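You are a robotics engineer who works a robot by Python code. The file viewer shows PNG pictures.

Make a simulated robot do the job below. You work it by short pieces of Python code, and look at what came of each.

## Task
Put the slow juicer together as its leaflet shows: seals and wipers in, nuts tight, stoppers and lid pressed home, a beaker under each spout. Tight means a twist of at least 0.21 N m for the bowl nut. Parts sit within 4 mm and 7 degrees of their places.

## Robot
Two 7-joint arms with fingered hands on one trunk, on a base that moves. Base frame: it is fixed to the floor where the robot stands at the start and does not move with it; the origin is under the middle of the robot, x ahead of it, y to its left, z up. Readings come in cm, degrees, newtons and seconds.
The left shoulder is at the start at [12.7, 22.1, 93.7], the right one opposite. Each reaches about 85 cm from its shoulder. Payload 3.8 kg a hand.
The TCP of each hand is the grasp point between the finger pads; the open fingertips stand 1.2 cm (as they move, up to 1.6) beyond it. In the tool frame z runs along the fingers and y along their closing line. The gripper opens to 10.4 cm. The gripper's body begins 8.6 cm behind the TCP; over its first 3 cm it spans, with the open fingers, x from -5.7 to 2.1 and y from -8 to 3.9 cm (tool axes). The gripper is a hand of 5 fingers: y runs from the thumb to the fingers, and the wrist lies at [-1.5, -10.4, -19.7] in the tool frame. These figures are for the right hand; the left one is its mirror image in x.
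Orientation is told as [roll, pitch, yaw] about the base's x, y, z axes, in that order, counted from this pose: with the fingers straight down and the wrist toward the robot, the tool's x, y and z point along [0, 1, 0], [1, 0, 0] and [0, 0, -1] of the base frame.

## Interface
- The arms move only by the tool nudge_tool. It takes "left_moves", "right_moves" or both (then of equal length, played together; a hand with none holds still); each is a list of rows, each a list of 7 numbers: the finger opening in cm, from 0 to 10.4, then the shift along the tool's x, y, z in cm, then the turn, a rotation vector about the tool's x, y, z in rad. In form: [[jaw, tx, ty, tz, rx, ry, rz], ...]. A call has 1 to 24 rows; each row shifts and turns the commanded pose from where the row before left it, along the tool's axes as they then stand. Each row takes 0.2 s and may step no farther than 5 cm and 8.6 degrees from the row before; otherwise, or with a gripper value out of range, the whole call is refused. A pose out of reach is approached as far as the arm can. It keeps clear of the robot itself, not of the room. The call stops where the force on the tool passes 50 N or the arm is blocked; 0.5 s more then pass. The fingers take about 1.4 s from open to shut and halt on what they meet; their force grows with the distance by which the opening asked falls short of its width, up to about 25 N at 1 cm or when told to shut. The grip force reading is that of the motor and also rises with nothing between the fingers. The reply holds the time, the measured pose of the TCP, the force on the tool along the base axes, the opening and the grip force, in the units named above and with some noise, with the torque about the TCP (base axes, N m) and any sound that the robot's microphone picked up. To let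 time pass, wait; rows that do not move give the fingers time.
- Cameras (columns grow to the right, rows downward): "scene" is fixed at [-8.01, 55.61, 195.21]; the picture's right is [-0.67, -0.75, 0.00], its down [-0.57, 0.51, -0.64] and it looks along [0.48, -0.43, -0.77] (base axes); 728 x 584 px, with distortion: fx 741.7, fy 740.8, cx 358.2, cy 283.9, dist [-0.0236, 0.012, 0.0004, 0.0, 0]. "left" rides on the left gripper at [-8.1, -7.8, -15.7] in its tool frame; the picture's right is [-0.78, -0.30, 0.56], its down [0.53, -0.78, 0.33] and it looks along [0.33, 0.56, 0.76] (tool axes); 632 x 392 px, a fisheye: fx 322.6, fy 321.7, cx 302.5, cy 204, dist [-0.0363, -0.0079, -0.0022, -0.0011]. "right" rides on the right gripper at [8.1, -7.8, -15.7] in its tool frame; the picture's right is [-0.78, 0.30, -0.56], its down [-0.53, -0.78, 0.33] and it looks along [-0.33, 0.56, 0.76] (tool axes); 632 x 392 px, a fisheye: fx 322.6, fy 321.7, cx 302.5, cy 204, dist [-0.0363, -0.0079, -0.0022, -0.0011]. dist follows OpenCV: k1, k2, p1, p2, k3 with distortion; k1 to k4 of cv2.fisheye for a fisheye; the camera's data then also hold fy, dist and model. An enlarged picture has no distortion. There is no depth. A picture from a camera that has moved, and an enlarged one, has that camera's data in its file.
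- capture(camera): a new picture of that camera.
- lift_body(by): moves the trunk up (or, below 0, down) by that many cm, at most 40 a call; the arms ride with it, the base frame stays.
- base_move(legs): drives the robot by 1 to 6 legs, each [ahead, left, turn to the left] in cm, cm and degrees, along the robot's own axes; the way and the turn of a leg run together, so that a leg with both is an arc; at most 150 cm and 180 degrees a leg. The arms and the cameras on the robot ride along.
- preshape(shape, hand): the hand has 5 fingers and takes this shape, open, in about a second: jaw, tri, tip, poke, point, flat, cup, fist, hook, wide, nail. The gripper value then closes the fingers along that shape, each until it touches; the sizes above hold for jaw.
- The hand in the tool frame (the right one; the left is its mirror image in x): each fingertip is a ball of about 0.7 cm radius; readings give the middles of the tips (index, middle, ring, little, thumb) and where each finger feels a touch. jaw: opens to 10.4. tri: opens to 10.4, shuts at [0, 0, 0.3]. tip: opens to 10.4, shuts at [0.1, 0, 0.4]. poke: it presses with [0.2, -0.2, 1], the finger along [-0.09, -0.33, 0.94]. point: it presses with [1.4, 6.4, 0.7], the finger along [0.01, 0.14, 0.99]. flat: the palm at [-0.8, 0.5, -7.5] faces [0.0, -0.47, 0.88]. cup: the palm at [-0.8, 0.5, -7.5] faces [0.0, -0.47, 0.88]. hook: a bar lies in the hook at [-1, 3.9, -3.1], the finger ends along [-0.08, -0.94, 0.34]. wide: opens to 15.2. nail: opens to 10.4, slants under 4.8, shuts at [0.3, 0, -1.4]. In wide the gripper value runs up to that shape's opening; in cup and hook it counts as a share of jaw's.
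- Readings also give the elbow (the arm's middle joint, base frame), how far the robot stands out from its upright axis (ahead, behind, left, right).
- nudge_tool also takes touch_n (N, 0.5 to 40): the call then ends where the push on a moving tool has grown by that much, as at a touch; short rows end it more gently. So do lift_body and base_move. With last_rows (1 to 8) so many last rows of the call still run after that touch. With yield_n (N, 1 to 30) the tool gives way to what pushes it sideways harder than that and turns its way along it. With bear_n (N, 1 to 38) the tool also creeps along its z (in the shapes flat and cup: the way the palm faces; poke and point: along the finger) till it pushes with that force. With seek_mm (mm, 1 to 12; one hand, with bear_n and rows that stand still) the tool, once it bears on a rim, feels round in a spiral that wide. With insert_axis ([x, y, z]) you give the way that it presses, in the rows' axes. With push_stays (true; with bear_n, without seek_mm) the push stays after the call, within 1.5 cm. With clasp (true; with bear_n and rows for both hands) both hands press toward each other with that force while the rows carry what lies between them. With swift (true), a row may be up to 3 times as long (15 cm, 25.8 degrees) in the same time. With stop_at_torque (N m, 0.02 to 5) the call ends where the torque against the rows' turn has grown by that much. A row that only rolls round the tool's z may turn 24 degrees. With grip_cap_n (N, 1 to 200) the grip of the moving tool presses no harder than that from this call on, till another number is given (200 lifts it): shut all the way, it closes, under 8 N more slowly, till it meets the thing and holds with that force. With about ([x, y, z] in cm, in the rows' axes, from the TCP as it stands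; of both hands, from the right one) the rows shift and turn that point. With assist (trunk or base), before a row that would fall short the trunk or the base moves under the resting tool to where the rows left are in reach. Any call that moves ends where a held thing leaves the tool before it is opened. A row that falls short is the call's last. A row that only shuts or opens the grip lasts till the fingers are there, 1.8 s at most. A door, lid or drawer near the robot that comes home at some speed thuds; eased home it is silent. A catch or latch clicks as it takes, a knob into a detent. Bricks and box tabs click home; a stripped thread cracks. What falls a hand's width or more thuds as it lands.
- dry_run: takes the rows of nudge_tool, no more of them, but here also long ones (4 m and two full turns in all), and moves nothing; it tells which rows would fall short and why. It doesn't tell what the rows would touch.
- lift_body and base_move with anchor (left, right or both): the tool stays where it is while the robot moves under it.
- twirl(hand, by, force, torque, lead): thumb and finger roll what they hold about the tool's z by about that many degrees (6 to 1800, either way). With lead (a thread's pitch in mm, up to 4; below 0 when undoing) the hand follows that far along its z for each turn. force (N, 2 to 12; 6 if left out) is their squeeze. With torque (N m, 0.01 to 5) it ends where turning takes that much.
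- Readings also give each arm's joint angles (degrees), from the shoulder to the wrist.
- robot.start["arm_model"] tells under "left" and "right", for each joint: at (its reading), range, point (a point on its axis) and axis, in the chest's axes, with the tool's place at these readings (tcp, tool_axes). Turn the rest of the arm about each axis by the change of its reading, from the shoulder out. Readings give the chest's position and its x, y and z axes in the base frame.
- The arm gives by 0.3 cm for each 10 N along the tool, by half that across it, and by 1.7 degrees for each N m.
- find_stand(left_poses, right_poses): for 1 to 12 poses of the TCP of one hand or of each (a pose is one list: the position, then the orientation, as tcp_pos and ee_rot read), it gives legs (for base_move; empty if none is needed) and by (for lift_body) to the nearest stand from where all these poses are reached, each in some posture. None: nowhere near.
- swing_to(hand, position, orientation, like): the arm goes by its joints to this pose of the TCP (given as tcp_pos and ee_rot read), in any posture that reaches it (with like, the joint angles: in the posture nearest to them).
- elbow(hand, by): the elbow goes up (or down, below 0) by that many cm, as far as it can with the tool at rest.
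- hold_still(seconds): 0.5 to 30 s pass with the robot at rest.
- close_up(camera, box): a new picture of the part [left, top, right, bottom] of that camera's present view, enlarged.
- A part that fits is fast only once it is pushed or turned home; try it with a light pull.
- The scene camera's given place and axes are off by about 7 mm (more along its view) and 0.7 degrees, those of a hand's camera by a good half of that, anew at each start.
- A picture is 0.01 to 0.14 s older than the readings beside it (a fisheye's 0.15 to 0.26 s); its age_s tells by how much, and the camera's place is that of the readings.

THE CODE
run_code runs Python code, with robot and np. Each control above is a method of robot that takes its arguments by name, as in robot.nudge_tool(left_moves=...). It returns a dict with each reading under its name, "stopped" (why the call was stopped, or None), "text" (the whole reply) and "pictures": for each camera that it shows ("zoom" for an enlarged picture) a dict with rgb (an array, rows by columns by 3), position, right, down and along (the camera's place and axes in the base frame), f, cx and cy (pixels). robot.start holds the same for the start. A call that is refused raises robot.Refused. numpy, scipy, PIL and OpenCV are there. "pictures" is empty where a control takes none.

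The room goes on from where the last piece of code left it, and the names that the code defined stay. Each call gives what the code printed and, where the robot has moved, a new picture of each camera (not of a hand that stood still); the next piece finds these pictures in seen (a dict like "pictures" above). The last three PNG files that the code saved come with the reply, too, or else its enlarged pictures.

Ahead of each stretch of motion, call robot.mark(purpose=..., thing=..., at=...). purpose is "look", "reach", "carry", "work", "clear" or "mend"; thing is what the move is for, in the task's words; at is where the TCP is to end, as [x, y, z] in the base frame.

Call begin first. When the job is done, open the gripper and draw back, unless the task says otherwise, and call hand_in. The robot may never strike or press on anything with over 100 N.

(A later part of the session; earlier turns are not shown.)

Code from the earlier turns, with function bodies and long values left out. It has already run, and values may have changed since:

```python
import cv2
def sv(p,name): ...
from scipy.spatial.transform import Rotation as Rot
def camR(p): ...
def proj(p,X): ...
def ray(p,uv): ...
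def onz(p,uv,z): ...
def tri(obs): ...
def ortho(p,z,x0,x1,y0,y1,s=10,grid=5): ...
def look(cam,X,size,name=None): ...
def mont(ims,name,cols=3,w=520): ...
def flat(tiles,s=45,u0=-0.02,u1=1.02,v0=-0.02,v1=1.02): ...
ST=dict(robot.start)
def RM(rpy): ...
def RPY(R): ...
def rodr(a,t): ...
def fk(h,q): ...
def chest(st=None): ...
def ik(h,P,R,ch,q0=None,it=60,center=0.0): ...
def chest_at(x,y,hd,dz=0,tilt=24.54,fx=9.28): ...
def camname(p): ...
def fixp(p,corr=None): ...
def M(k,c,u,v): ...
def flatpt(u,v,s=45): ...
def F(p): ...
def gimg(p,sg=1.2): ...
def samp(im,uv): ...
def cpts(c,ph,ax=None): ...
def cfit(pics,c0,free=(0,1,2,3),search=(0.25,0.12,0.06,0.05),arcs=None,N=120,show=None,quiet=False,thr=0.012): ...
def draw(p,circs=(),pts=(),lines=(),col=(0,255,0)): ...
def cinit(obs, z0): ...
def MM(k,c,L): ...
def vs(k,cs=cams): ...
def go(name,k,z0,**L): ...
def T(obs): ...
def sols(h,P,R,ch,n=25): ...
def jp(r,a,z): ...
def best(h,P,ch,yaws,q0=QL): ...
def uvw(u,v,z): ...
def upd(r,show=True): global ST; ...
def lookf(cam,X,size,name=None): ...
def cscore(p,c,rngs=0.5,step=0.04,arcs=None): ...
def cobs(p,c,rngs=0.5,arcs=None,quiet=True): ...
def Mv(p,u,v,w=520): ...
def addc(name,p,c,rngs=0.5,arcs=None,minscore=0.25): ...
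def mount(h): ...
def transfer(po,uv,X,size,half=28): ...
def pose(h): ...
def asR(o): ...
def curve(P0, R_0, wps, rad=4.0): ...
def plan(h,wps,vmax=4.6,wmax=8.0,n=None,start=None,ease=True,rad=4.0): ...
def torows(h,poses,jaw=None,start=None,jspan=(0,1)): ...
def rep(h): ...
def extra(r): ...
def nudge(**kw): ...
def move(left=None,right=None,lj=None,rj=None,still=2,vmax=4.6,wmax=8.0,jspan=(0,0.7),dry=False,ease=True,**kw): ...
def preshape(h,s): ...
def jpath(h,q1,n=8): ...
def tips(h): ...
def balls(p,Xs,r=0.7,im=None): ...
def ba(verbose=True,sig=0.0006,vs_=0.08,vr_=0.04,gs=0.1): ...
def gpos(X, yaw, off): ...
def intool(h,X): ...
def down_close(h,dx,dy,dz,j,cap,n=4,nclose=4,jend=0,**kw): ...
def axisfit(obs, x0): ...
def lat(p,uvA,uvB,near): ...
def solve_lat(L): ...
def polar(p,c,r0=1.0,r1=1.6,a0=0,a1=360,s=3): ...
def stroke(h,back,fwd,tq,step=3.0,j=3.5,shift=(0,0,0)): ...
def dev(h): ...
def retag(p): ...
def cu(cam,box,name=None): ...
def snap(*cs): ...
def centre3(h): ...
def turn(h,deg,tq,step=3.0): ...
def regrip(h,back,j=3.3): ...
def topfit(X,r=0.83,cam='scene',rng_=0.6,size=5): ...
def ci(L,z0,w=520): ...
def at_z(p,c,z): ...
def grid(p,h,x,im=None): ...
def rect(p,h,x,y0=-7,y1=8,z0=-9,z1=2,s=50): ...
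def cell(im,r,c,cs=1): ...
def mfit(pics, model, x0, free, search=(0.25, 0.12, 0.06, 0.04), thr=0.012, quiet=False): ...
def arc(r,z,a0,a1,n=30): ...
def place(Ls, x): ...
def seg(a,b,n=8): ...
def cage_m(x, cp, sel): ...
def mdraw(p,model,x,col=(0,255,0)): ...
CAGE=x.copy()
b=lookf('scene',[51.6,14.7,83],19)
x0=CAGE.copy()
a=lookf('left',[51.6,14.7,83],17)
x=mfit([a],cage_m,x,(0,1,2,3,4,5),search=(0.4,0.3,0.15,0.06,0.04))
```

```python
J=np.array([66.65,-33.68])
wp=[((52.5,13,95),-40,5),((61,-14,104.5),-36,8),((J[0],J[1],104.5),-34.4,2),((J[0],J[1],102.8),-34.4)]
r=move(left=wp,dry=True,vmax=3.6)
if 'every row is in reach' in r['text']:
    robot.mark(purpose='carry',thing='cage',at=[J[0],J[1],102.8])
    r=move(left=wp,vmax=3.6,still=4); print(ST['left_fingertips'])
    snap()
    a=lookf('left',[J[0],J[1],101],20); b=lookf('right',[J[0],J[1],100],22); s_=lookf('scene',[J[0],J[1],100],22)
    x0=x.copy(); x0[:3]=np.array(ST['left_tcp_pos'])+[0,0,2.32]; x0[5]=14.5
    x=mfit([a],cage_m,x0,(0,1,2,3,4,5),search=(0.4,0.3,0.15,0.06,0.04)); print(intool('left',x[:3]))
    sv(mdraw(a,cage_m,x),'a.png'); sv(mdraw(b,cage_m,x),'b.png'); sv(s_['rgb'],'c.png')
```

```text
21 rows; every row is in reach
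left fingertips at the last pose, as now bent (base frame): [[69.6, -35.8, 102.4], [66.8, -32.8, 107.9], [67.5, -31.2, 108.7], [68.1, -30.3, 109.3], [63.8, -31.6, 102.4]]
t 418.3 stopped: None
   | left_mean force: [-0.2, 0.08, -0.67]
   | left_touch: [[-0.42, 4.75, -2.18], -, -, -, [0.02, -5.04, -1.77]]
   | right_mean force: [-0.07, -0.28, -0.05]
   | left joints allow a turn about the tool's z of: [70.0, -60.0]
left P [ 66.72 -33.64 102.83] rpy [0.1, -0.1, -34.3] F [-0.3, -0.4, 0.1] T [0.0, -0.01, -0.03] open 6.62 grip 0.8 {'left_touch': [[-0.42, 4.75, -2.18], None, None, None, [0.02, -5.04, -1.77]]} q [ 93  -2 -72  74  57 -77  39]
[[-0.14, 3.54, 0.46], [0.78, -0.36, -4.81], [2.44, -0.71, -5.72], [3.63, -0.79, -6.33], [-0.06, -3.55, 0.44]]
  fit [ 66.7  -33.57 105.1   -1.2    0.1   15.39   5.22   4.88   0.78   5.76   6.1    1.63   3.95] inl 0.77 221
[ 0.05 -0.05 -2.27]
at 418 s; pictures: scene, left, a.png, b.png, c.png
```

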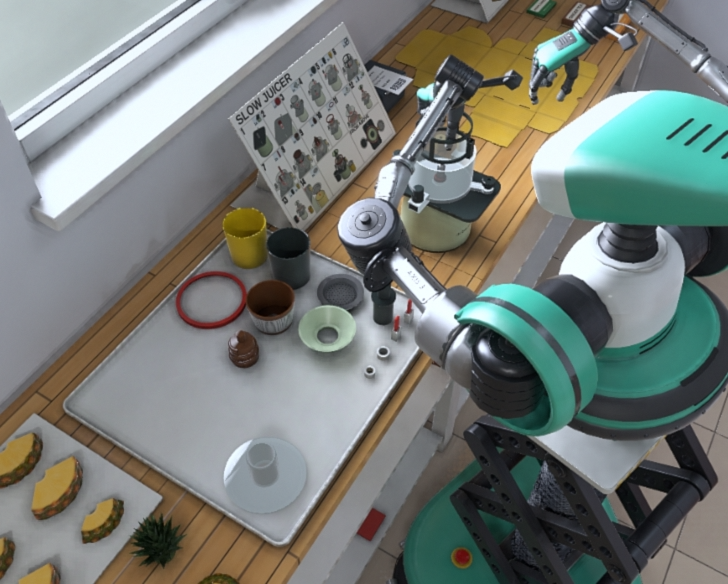

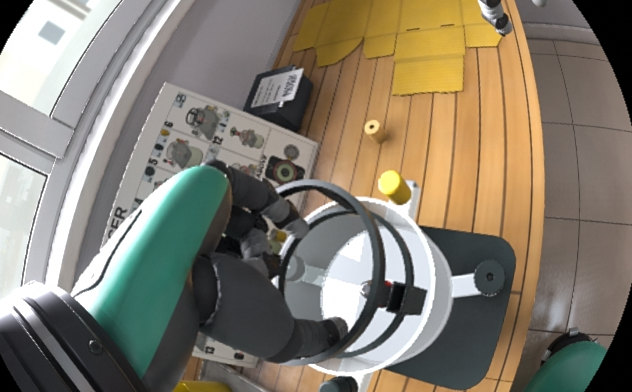

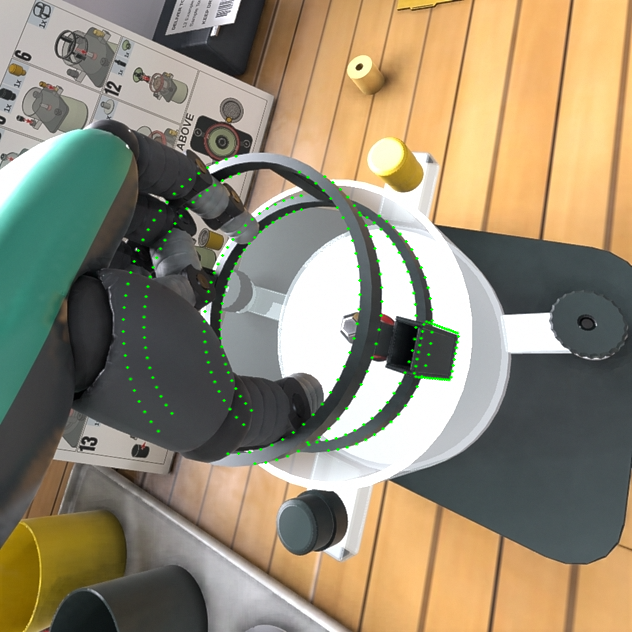

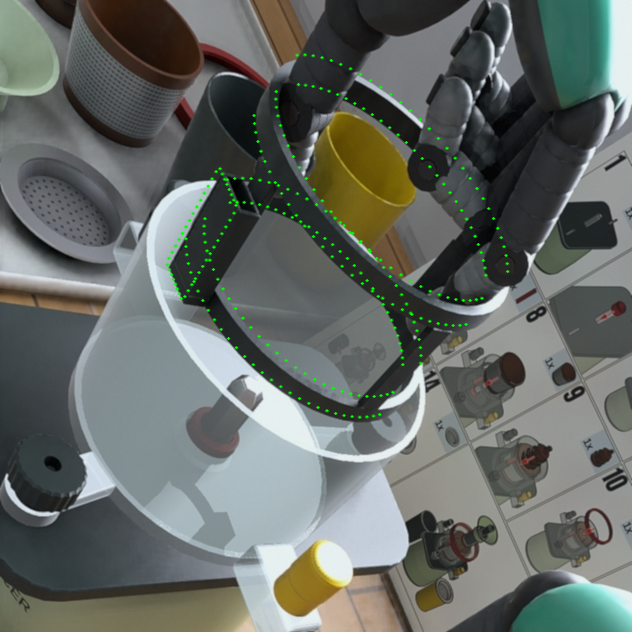

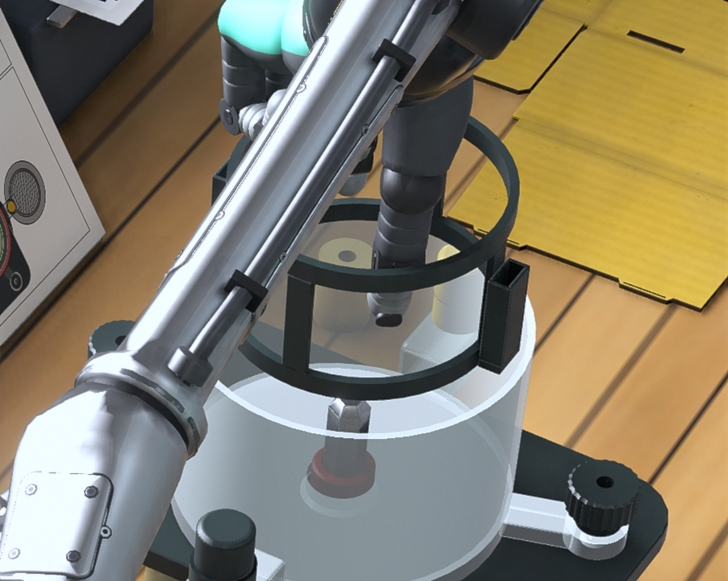

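```python
def rim_m(x,cp,sel):
    # x: X,Y,Z,rx,ry,ang,Ro,Ri
    return place([arc(x[6],0,0,356,90),arc(x[7],0,0,356,90)],x),0
RIM=np.array([66.65,-33.68,98.5,0,0,0,6.6,6.33])
out=[];ims=[]
for p in (a,b,s_):
    print(p['cam'])
    xr=mfit([p],rim_m,RIM,(0,1,2) if p['cam']!='scene' else (0,1),search=(0.25,0.12,0.06,0.04))
    xc=mfit([p],cage_m,x,(0,1,2,5) if p['cam']!='scene' else (0,1,5),search=(0.4,0.25,0.12,0.06,0.04))
    Rt=Rot.from_rotvec(np.radians([xc[3],xc[4],0])).as_matrix(); bot=xc[:3]+Rt@[0,0,-5.76]
    print('   bottom - rim',np.round(bot-xr[:3],2))
    im=mdraw(p,cage_m,xc); q=dict(p); q['rgb']=im; ims.append(mdraw(q,rim_m,xr,(255,0,0)))
sv(ims[0],'a.png'); sv(ims[1],'b.png'); sv(ims[2],'c.png')
```

```text
left
  fit [ 66.58 -33.65  98.44   0.     0.     0.     6.6    6.33] inl 0.43 97
  fit [ 66.7  -33.57 105.1   -1.2    0.1   15.37   5.22   4.88   0.78   5.76   6.1    1.63   3.95] inl 0.76 222
   bottom - rim [ 0.11 -0.05  0.9 ]
right
  fit [ 66.74 -33.54  98.36   0.     0.     0.     6.6    6.33] inl 0.38 92
  fit [ 66.71 -33.86 105.16  -1.2    0.1   14.59   5.22   4.88   0.78   5.76   6.1    1.63   3.95] inl 0.61 207
   bottom - rim [-0.04 -0.44  1.04]
scene
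  fit [ 66.85 -33.76  98.5    0.     0.     0.     6.6    6.33] inl 0.72 140
  fit [ 66.68 -33.58 105.1   -1.2    0.1   15.91   5.22   4.88   0.78   5.76   6.1    1.63   3.95] inl 0.71 242
   bottom - rim [-0.18  0.06  0.84]
at 418 s; pictures: a.png, b.png, c.png
```

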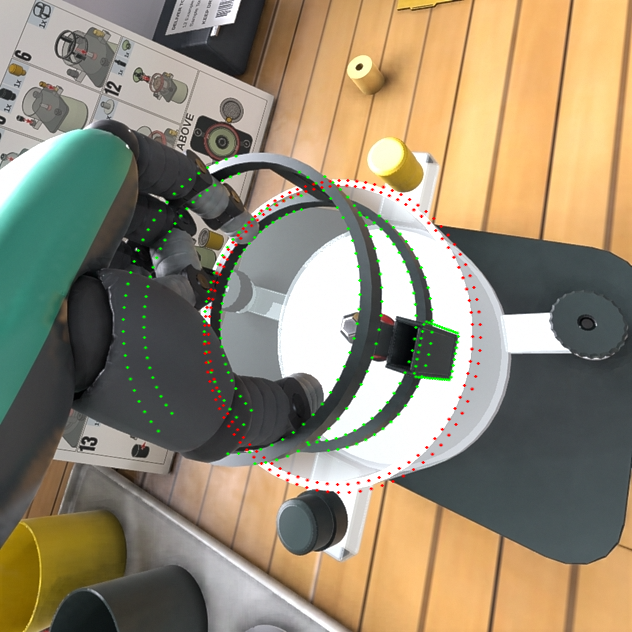

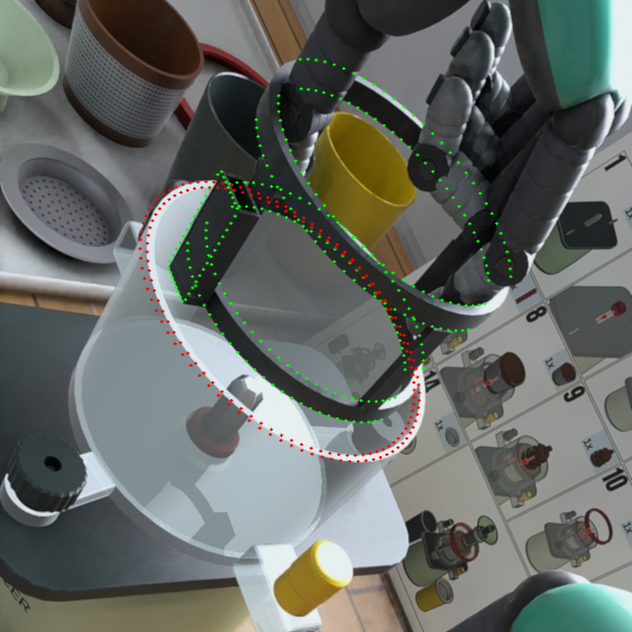

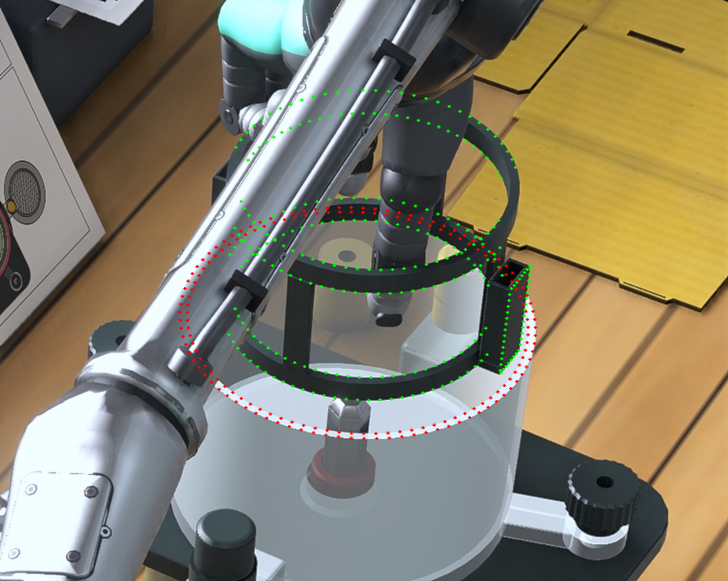

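```python
P=np.array(ST['left_tcp_pos']); tg=[P[0]-0.05,P[1]+0.08,94.25]
robot.mark(purpose='carry',thing='cage',at=list(map(float,tg)))
r=move(left=[((tg[0],tg[1],101.8),-34.9,0.5),(tg,-34.9)],vmax=0.55,still=2,touch_n=3); print(ST['left_fingertips'])
snap()
a=lookf('left',[J[0],J[1],95],20); b=lookf('right',[J[0],J[1],95],22); s_=lookf('scene',[J[0],J[1],95],22)
x0=x.copy(); x0[:3]=np.array(ST['left_tcp_pos'])+[0,0,2.3]; x0[5]=14.7
x=mfit([a],cage_m,x0,(0,1,2,3,4,5),search=(0.3,0.15,0.06,0.04)); print(intool('left',x[:3]))
sv(mdraw(a,cage_m,x),'a.png'); sv(b['rgb'],'b.png'); sv(s_['rgb'],'c.png')
```

```text
t 420.1 stopped: stopped in row 6 (left hand): the force on the tool changed by as much as was asked; the commanded pose now lies on the row's line, as far along as the tool got
   | left_touch: [[-0.45, 4.79, -2.24], -, -, -, [-0.19, -4.99, -2.2]]
   | left joints allow a turn about the tool's z of: [70.0, -60.0]
   | stopped in row 6 (left hand): the force on the tool changed by as much as was asked; the commanded pose now lies on the row's line, as far along as the tool got
left P [ 66.72 -33.5  100.77] rpy [0.1, 0.1, -34.7] F [0.2, 0.1, 0.1] T [0.03, 0.0, 0.02] open 6.62 grip 0.1 {'left_touch': [[-0.45, 4.79, -2.24], None, None, None, [-0.19, -4.99, -2.2]]} q [ 92  -1 -76  74  58 -74  40]
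[[0.03, 3.56, 0.48], [0.78, -0.36, -4.81], [2.44, -0.71, -5.72], [3.63, -0.79, -6.33], [0.04, -3.55, 0.39]]
  fit [ 66.68 -33.51 103.21  -2.46   0.29  15.36   5.22   4.88   0.78   5.76   6.1    1.63   3.95] inl 0.47 136
[-0.03 -0.03 -2.44]
at 420 s; pictures: scene, left, a.png, b.png, c.png
```

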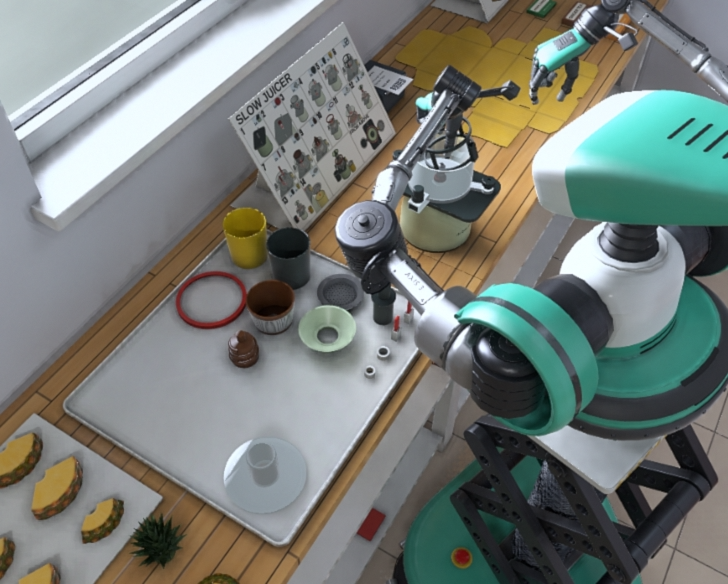

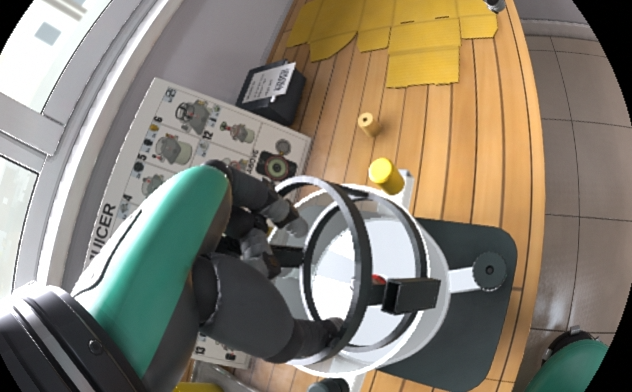

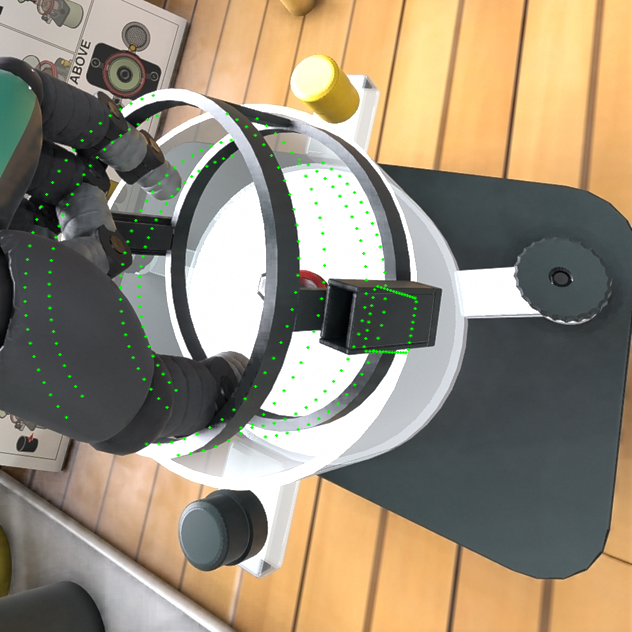

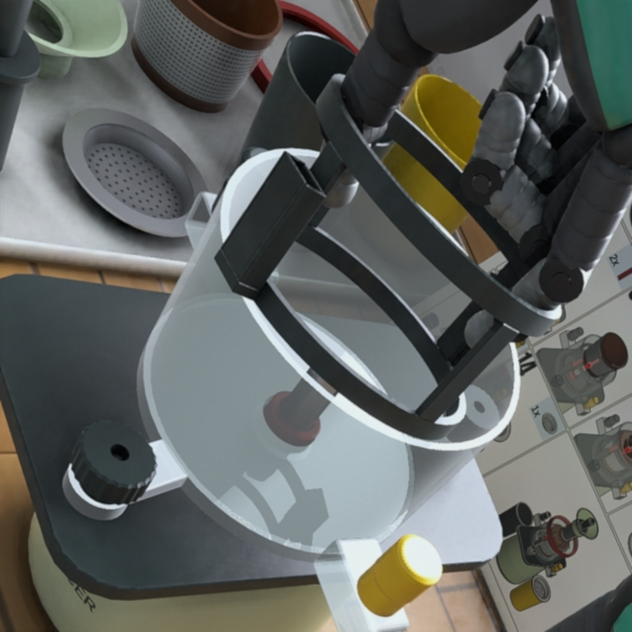

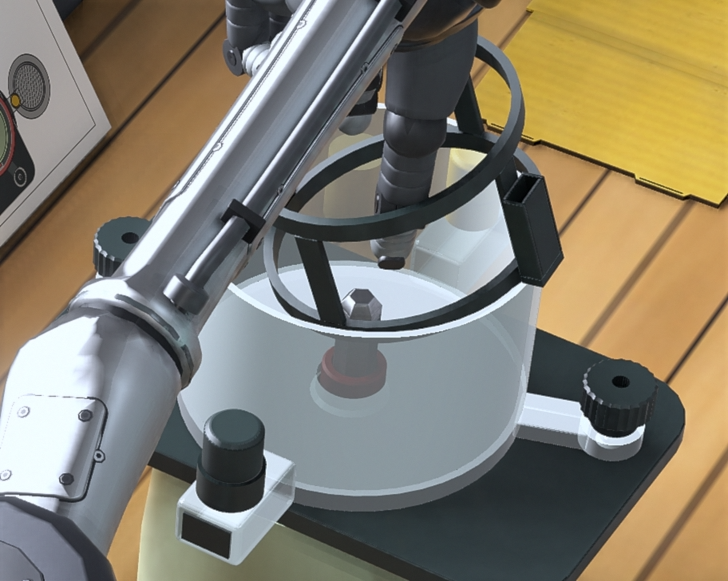

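```python
P,R=pose('left'); yv=R[:,1]
best=[]
for th in np.arange(-26,27,3):
    Rr=Rot.from_rotvec(np.radians(th)*yv).as_matrix(); piv=P+R@[0,0,-2.1]
    top=piv+Rr@(R@[0,0,-0.2]); rv=np.degrees(Rot.from_matrix(Rr).as_rotvec())
    x0=x.copy(); x0[:3]=top; x0[3:5]=rv[:2]; x0[5]=15
    sc=0
    for p in (a,b,s_):
        q=F(p); L=cage_m(x0,q['position'],None)[0]; G=gimg(p); uv=proj(q,np.concatenate(L))
        gx=cv2.GaussianBlur(np.linalg.norm(np.dstack(np.gradient(G,axis=(0,1))),axis=2).astype(np.float32),(0,0),3)
        sc+=cv2.remap(gx,uv[:,0].astype(np.float32)[None],uv[:,1].astype(np.float32)[None],1).mean()
    best.append((sc,th,x0))
best.sort(key=lambda t:-t[0]); print([(round(float(t[0]),4),t[1]) for t in best[:5]])
ims=[]
xt=mfit([a],cage_m,best[0][2],(0,1,2,3,4,5),search=(0.5,0.3,0.15,0.06,0.04)); print(intool('left',xt[:3]))
xt2=mfit([a,b,s_],cage_m,xt,(0,1,2,3,4,5),search=(0.3,0.15,0.06,0.04))
sv(mdraw(a,cage_m,xt),'a.png'); sv(mdraw(b,cage_m,xt2),'b.png'); sv(mdraw(s_,cage_m,xt2),'c.png')
```

```text
[(0.37, np.int64(-17)), (0.3195, np.int64(-20)), (0.2968, np.int64(-14)), (0.2814, np.int64(-26)), (0.2725, np.int64(-23))]
  fit [ 66.79 -33.39 103.06 -13.81  10.97  13.82   5.22   4.88   0.78   5.76   6.1    1.63   3.95] inl 0.81 231
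[ 0.14 -0.01 -2.29]
  fit [ 66.79 -33.42 103.02 -13.4   10.76  13.71   5.22   4.88   0.78   5.76   6.1    1.63   3.95] inl 0.60 674
at 420 s; pictures: a.png, b.png, c.png
```

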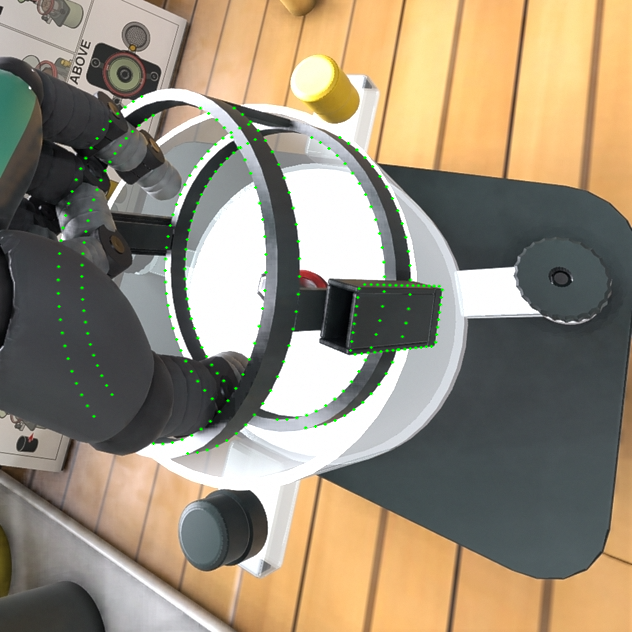

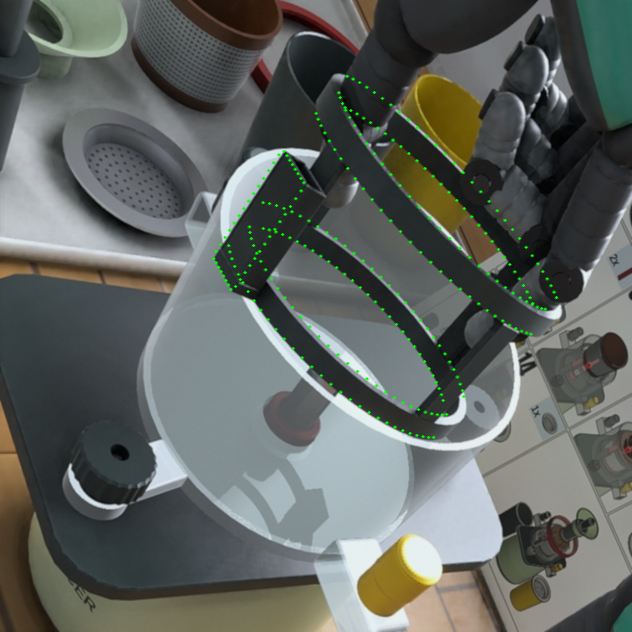

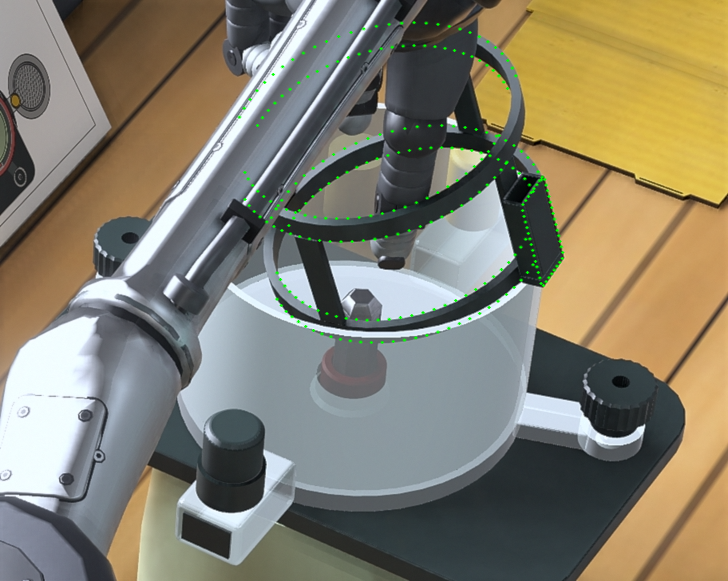

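```python
def xR(x): return Rot.from_rotvec(np.radians([x[3],x[4],0])).as_matrix()@Rot.from_euler('z',x[5],degrees=True).as_matrix()
for p in (a,b,s_):
    xr=mfit([p],rim_m,RIM,(0,1,6,7),search=(0.2,0.12,0.06,0.04))
    xc=mfit([p],cage_m,xt2,(0,1),search=(0.2,0.12,0.06,0.04))
Rc=xR(xt)
for nm,v in dict(nearfoot=[-6.1,0,-5.76],farfoot=[6.1,0,-5.76],ringnear=[-5.22*np.cos(.65),-5.22*np.sin(.65),-5.76]).items():
    X=xt[:3]+Rc@v; print(nm,np.round(X,2),'r',np.hypot(*(X[:2]-J)).round(2))
nf=xt[:3]+Rc@[-6.1,0,-5.76]
z1=lookf('left',nf,5); z2=lookf('right',nf,6); z3=lookf('scene',nf,8)
mont([z1,z2,z3],'a.png',3,560)
```

```text
fit [ 66.73 -33.71  98.5    0.     0.     0.     6.64   6.33] inl 0.52 77
  fit [ 66.8  -33.41 103.02 -13.4   10.76  13.71   5.22   4.88   0.78   5.76   6.1    1.63   3.95] inl 0.69 222
  fit [ 66.73 -33.61  98.5    0.     0.     0.     6.49   6.49] inl 0.51 125
  fit [ 66.84 -33.48 103.02 -13.4   10.76  13.71   5.22   4.88   0.78   5.76   6.1    1.63   3.95] inl 0.64 239
  fit [ 66.81 -33.7   98.5    0.     0.     0.     6.57   6.24] inl 0.66 123
  fit [ 66.76 -33.45 103.02 -13.4   10.76  13.71   5.22   4.88   0.78   5.76   6.1    1.63   3.95] inl 0.61 242
nearfoot [ 59.93 -36.04  99.03] r 7.13
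farfoot [ 71.49 -33.48  96.11] r 4.84
ringnear [ 62.58 -38.62  99.15] r 6.4
at 420 s; pictures: a.png
```

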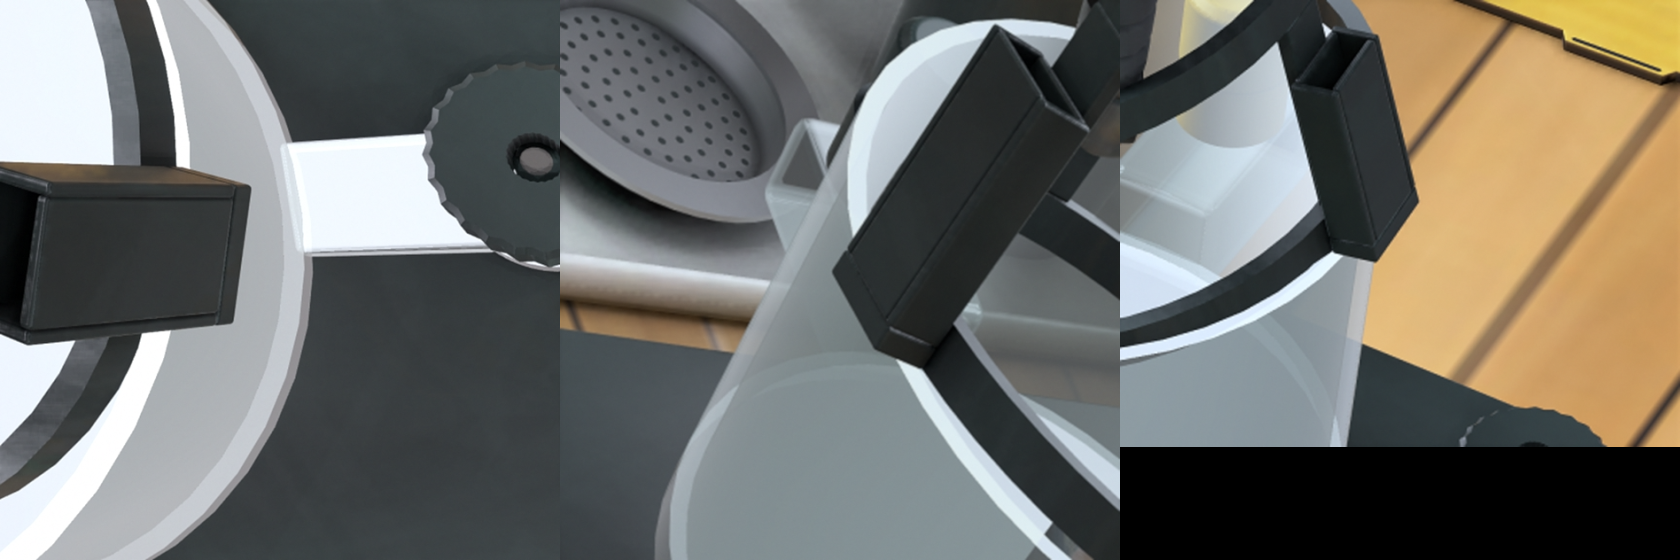

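```python
JB=np.array([66.75,-33.68])
def cage_pts():
    L=[]
    for z in np.linspace(-5.8,0,12): L.append(arc(5.22,z,0,350,36))
    for s in (1,-1):
        for z in np.linspace(-5.8,-1.8,9):
            for y in (-.8,0,.8): L.append(np.array([[s*6.1,y,z],[s*5.6,y,z]]))
    return np.concatenate(L)
CP=cage_pts()
def clear(Pc,Rc):
    X=Pc+CP@Rc.T; r=np.hypot(*(X[:,:2]-JB).T); z=X[:,2]-98.5
    dr=np.maximum(6.3-r,r-6.6); d=np.where(z<0,np.where(r<6.45,6.3-r,r-6.6),np.where(dr>0,np.hypot(dr,z),z)); i=d.argmin(); return round(d[i],2),np.round(CP[i],1)
Ph,Rh=pose('left'); Pc0=xt[:3].copy(); Rc0=xR(xt)
relP=Rc0.T@(Ph-Pc0); relR=Rc0.T@Rh
u=np.array([np.cos(np.radians(14.5)),np.sin(np.radians(14.5)),0]); w=np.array([-u[1],u[0],0])
def cpose_(al,bot): 
    Rc=Rot.from_rotvec(np.radians(al)*w).as_matrix()@Rot.from_euler('z',14.5,degrees=True).as_matrix(); return np.array(bot)-Rc@[0,0,-5.8],Rc
PA,RA=cpose_(4,[JB[0]+0.0,JB[1],98.47])
rv=Rot.from_matrix(RA@Rc0.T).as_rotvec(); f=np.array([-6.1,0,-5.8]); n0=Pc0+Rc0@f; n1=PA+RA@f; poses=[]
for t in [0.12,0.3,0.5,0.7,0.88,1]:
    Rc=Rot.from_rotvec(rv*t).as_matrix()@Rc0; n=n0+(n1-n0)*t+[0,0,0.25*np.sin(np.pi*t)]; Pc=n-Rc@f
    poses.append((Pc+Rc@relP,Rc@relR)); print(t,clear(Pc,Rc),np.round(poses[-1][0],2),np.round(RPY(poses[-1][1]),1))
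rows=torows('left',poses); 
PE,RE=cpose_(0,[JB[0],JB[1],90.92]); rows2=torows('left',poses+[(PE+RE@relP,RE@relR)])
print(robot.dry_run(left_moves=rows2)['text'])
```

```text
0.12 (np.float64(0.26), array([-4.9,  1.8, -5.8])) [ 66.8  -33.45 101.02] [  1.9   0.3 -34.7]
0.3 (np.float64(0.47), array([-5.6,  0.8, -5.8])) [ 66.93 -33.37 101.36] [  4.5   0.6 -34.6]
0.5 (np.float64(0.56), array([-5.6,  0.8, -5.8])) [ 67.05 -33.3  101.66] [  7.4   0.9 -34.5]
0.7 (np.float64(0.44), array([ 6.1, -0.8, -4.8])) [ 67.18 -33.24 101.86] [ 10.3   1.2 -34.4]
0.88 (np.float64(0.26), array([ 6.1, -0.8, -5.3])) [ 67.28 -33.2  101.96] [ 12.9   1.4 -34.3]
1 (np.float64(0.14), array([ 6.1,  0.8, -5.3])) [ 67.35 -33.18 102.01] [ 14.7   1.6 -34.2]
every row is in reach
left fingertips at the last pose, as now bent (base frame): [[70.1, -35.2, 94.2], [66.3, -33.6, 99.4], [66.8, -32.3, 100.8], [67.2, -31.5, 101.7], [64.2, -31.2, 94.1]]
at 420 s; pictures: scene
```

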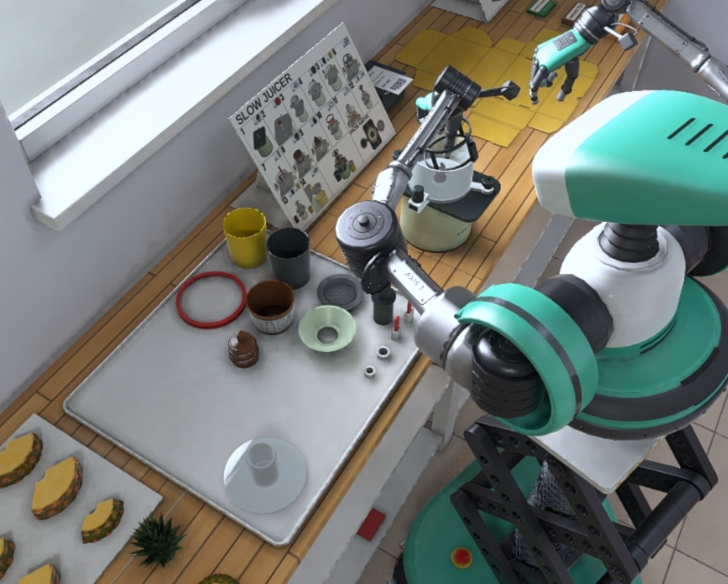

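```python
robot.mark(purpose='mend',thing='cage',at=list(map(float,poses[-1][0])))
r=nudge(left_moves=rows+[[7.6,0,0,0,0,0,0]]*4)
snap()
def cage_look(zc,Pg,Rg):
    global a,b,s_
    a=lookf('left',[JB[0],JB[1],zc],18); b=lookf('right',[JB[0],JB[1],zc],20); s_=lookf('scene',[JB[0],JB[1],zc],20)
    x0=CAGE.copy(); x0[:3]=Pg; zv=Rg[:,2]; ax=np.cross([0,0,1],zv); rv=np.degrees(ax/max(np.linalg.norm(ax),1e-9)*np.arccos(np.clip(zv[2],-1,1))); x0[3:5]=rv[:2]; x0[5]=14.5
    x1=mfit([a],cage_m,x0,(0,1,2,3,4,5),search=(0.4,0.25,0.12,0.06,0.04))
    Rc=xR(x1)
    for nm,v in dict(near=[-6.1,0,-5.8],far=[6.1,0,-5.8],mid=[0,0,-5.8]).items():
        X=x1[:3]+Rc@v; d=np.r_[X[:2]-JB,0]; print(nm,'u %.2f w %.2f z %.2f'%(d@u,d@w,X[2]))
    return x1
Ph,Rh=pose('left'); Rg=Rh@relR.T
x=cage_look(100,Ph-Rg@relP,Rg)
nf=x[:3]+xR(x)@[-6.1,0,-5.8]
z1=lookf('left',nf,5); z2=lookf('right',nf,6); z3=lookf('scene',nf,8)
mont([mdraw(a,cage_m,x),b,s_,z1,z2,z3],'a.png',3,560)
```

```text
t 422.2 stopped: None
   | left_mean force: [-0.11, -0.2, -0.39]
   | left_touch: [[-0.36, 4.71, -2.24], -, -, -, [-0.11, -5.04, -2.21]]
   | right_mean force: [0.0, -0.19, -0.08]
   | left joints allow a turn about the tool's z of: [60.0, -40.0]
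left P [ 67.4  -33.26 101.97] rpy [14.7, 1.5, -34.6] F [0.7, 0.0, -0.4] T [0.03, 0.01, 0.0] open 6.62 grip 0.1 {'left_touch': [[-0.36, 4.71, -2.24], None, None, None, [-0.11, -5.04, -2.21]]} q [103  -7 -86  69  61 -76  39]
  fit [ 67.16 -33.64 104.2   -1.3    4.14  14.19   5.22   4.88   0.78   5.76   6.1    1.63   3.95] inl 0.80 224
near u -6.11 w -0.05 z 98.88
far u 6.06 w -0.12 z 97.96
mid u -0.03 w -0.09 z 98.42
at 422 s; pictures: scene, left, a.png
```

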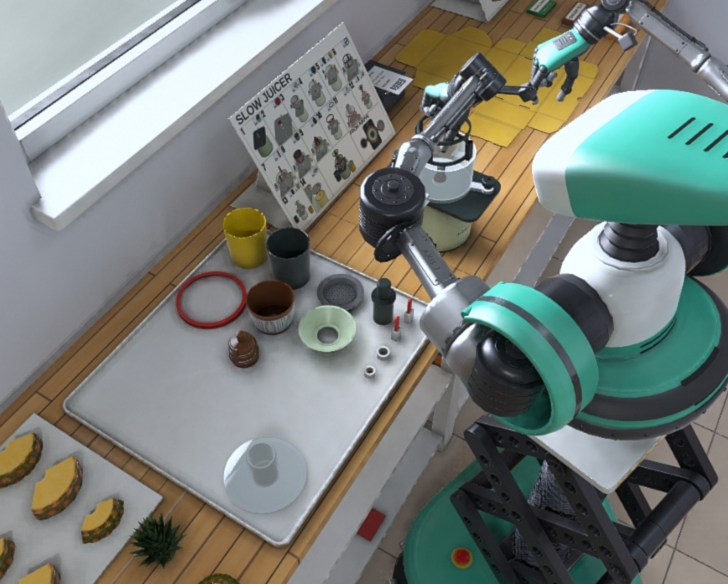

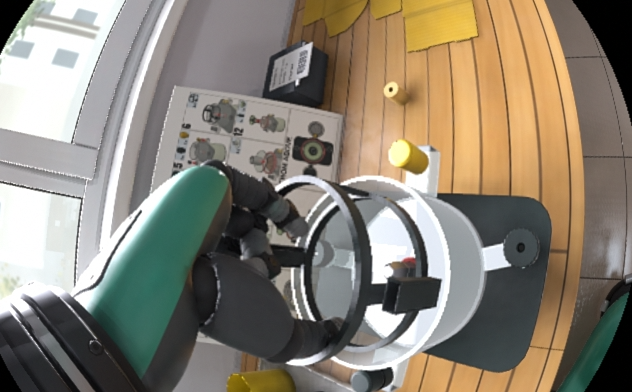

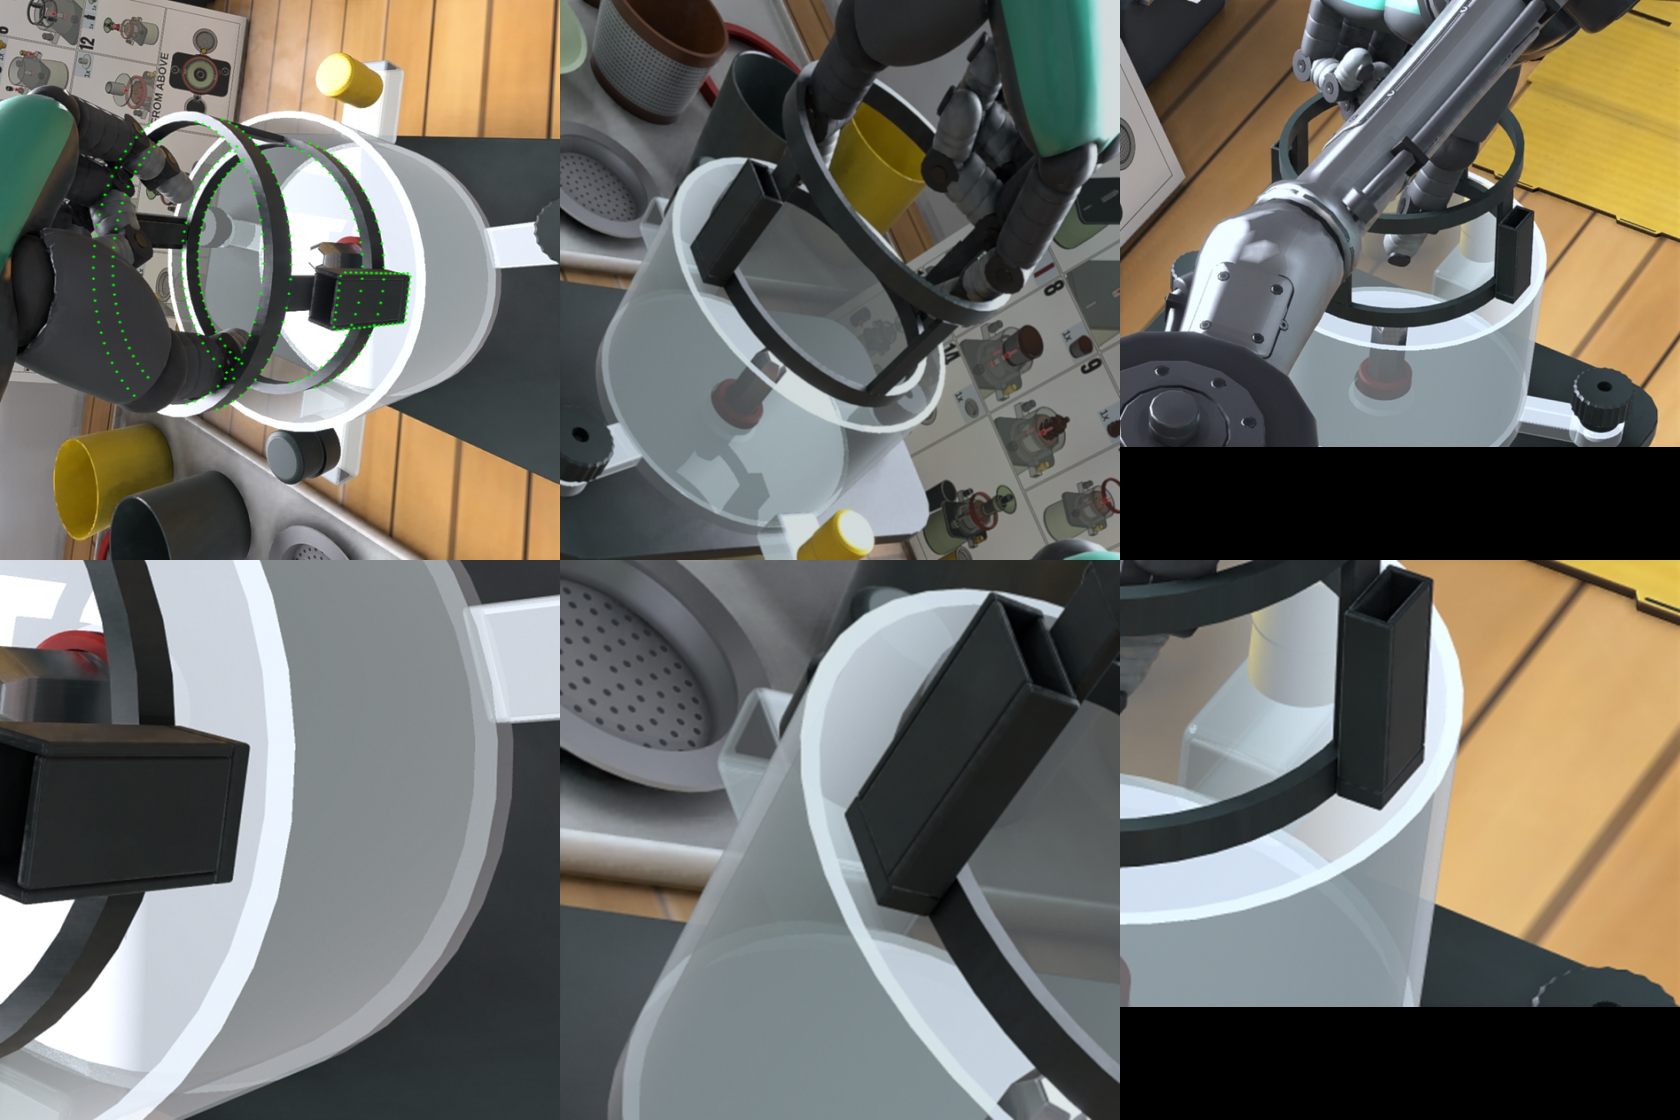

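```python
def M5(p,u_,v_): return Mv(p,u_,v_,560)
def uw(X): d=np.r_[np.array(X)[:2]-JB,0]; return np.round([d@u,d@w,np.hypot(d[0],d[1]),X[2]],2)
for obs in ([M5(z1,249,745),M5(z2,878,905),M5(z3,1424,774)],[M5(z1,233,881),M5(z2,845,815),M5(z3,1382,809)]):
    X,e=T(obs); print(uw(X),np.round(e,2))
    for p,q in obs: print('   ',p['cam'],uw(onz(F(p),q,98.88)))
print('rim inner')
for p,pts in ((z1,[(267,745),(253,881),(248,600),(200,1020)]),(z2,[(822,815),(868,925),(815,720)]),(z3,[(1440,730),(1400,805),(1300,872)])):
    print(p['cam'],[uw(onz(F(p),M5(p,*q)[1],98.5))[2] for q in pts])
print('rim outer')
for p,pts in ((z1,[(295,745),(281,881),(275,600)]),(z2,[(810,815),(857,925),(802,720)]),(z3,[(1462,730),(1415,815)])):
    print(p['cam'],[uw(onz(F(p),M5(p,*q)[1],98.5))[2] for q in pts])
xr=mfit([a],rim_m,[JB[0],JB[1],98.5,0,0,0,6.6,6.3],(0,1,2,7),search=(0.2,0.12,0.06,0.04))
sv(mdraw(a,rim_m,xr,(255,0,0)),'a.png')
```

```text
[-6.11 -0.77  6.16 98.79] [0.04 0.13 0.17]
    left [-6.1  -0.77  6.15 98.88]
    right [-6.01 -0.82  6.07 98.88]
    scene [-6.33 -0.57  6.36 98.88]
[-6.12  0.71  6.16 98.93] [0.06 0.08 0.06]
    left [-6.1   0.78  6.15 98.88]
    right [-5.99  0.73  6.04 98.88]
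    scene [-6.16  0.66  6.19 98.88]
rim inner
left [np.float64(6.2), np.float64(6.22), np.float64(6.22), np.float64(6.3)]
right [np.float64(6.17), np.float64(6.05), np.float64(6.24)]
scene [np.float64(6.24), np.float64(6.2), np.float64(6.11)]
rim outer
left [np.float64(6.51), np.float64(6.51), np.float64(6.52)]
right [np.float64(6.37), np.float64(6.25), np.float64(6.43)]
scene [np.float64(6.62), np.float64(6.54)]
  fit [ 66.85 -33.63  98.49   0.     0.     0.     6.6    6.29] inl 0.89 168
at 422 s; pictures: a.png
```

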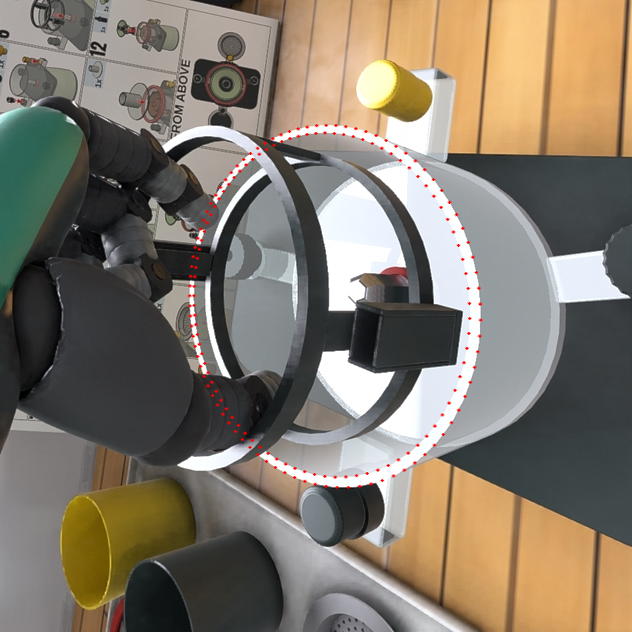

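```python
JB=np.array([66.85,-33.63])
Ph,Rh=pose('left'); Rc0=xR(x); relP=Rc0.T@(Ph-x[:3]); relR=Rc0.T@Rh
poses=[]
for al,z,du in [(3.8,98.42,0.03),(3.5,98.3,0.04),(3,98.05,0.04),(2.4,97.75,0.04),(1.5,97.35,0.02),(0.7,96.9,0),(0,96.4,0)]+[(0,z,0) for z in np.arange(95.85,91.4,-0.55)]+[(0,z,0) for z in (91.15,90.95,90.75)]:
    Pc,Rc=cpose_(al,[JB[0]+du*u[0],JB[1]+du*u[1],z]); poses.append((Pc+Rc@relP,Rc@relR))
rows=torows('left',poses); print(len(rows),poses[-1][0])
robot.mark(purpose='carry',thing='cage',at=list(map(float,poses[-1][0])))
r=nudge(left_moves=rows+[[7.6,0,0,0,0,0,0]]*2,touch_n=2.5)
snap()
Ph,Rh=pose('left'); Rg=Rh@relR.T
x=cage_look(96,Ph-Rg@relP,Rg)
mont([mdraw(a,cage_m,x),b,s_],'a.png',3,560)
```

```text
19 [ 67.24 -33.2   94.35]
t 426.7 stopped: None
   | left_mean force: [0.32, 0.22, 0.79]
   | left_touch: [[-0.4, 4.83, -2.16], -, -, -, [-0.09, -4.96, -2.2]]
   | right_mean force: [0.11, -0.02, 0.09]
   | left joints allow a turn about the tool's z of: [70.0, -40.0]
left P [ 67.11 -33.16  94.51] rpy [18.1, -1.3, -34.1] F [0.5, 0.3, 1.3] T [-0.04, -0.03, -0.03] open 6.62 grip 0.2 {'left_touch': [[-0.4, 4.83, -2.16], None, None, None, [-0.09, -4.96, -2.2]]} q [ 95  -6 -92  73  49 -74  46]
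  fit [ 66.65 -33.6   96.65   0.05  -0.1   14.64   5.22   4.88   0.78   5.76   6.1    1.63   3.95] inl 0.80 185
near u -6.27 w 0.06 z 90.84
far u 5.93 w 0.09 z 90.86
mid u -0.17 w 0.08 z 90.85
at 427 s; pictures: scene, left, a.png
```

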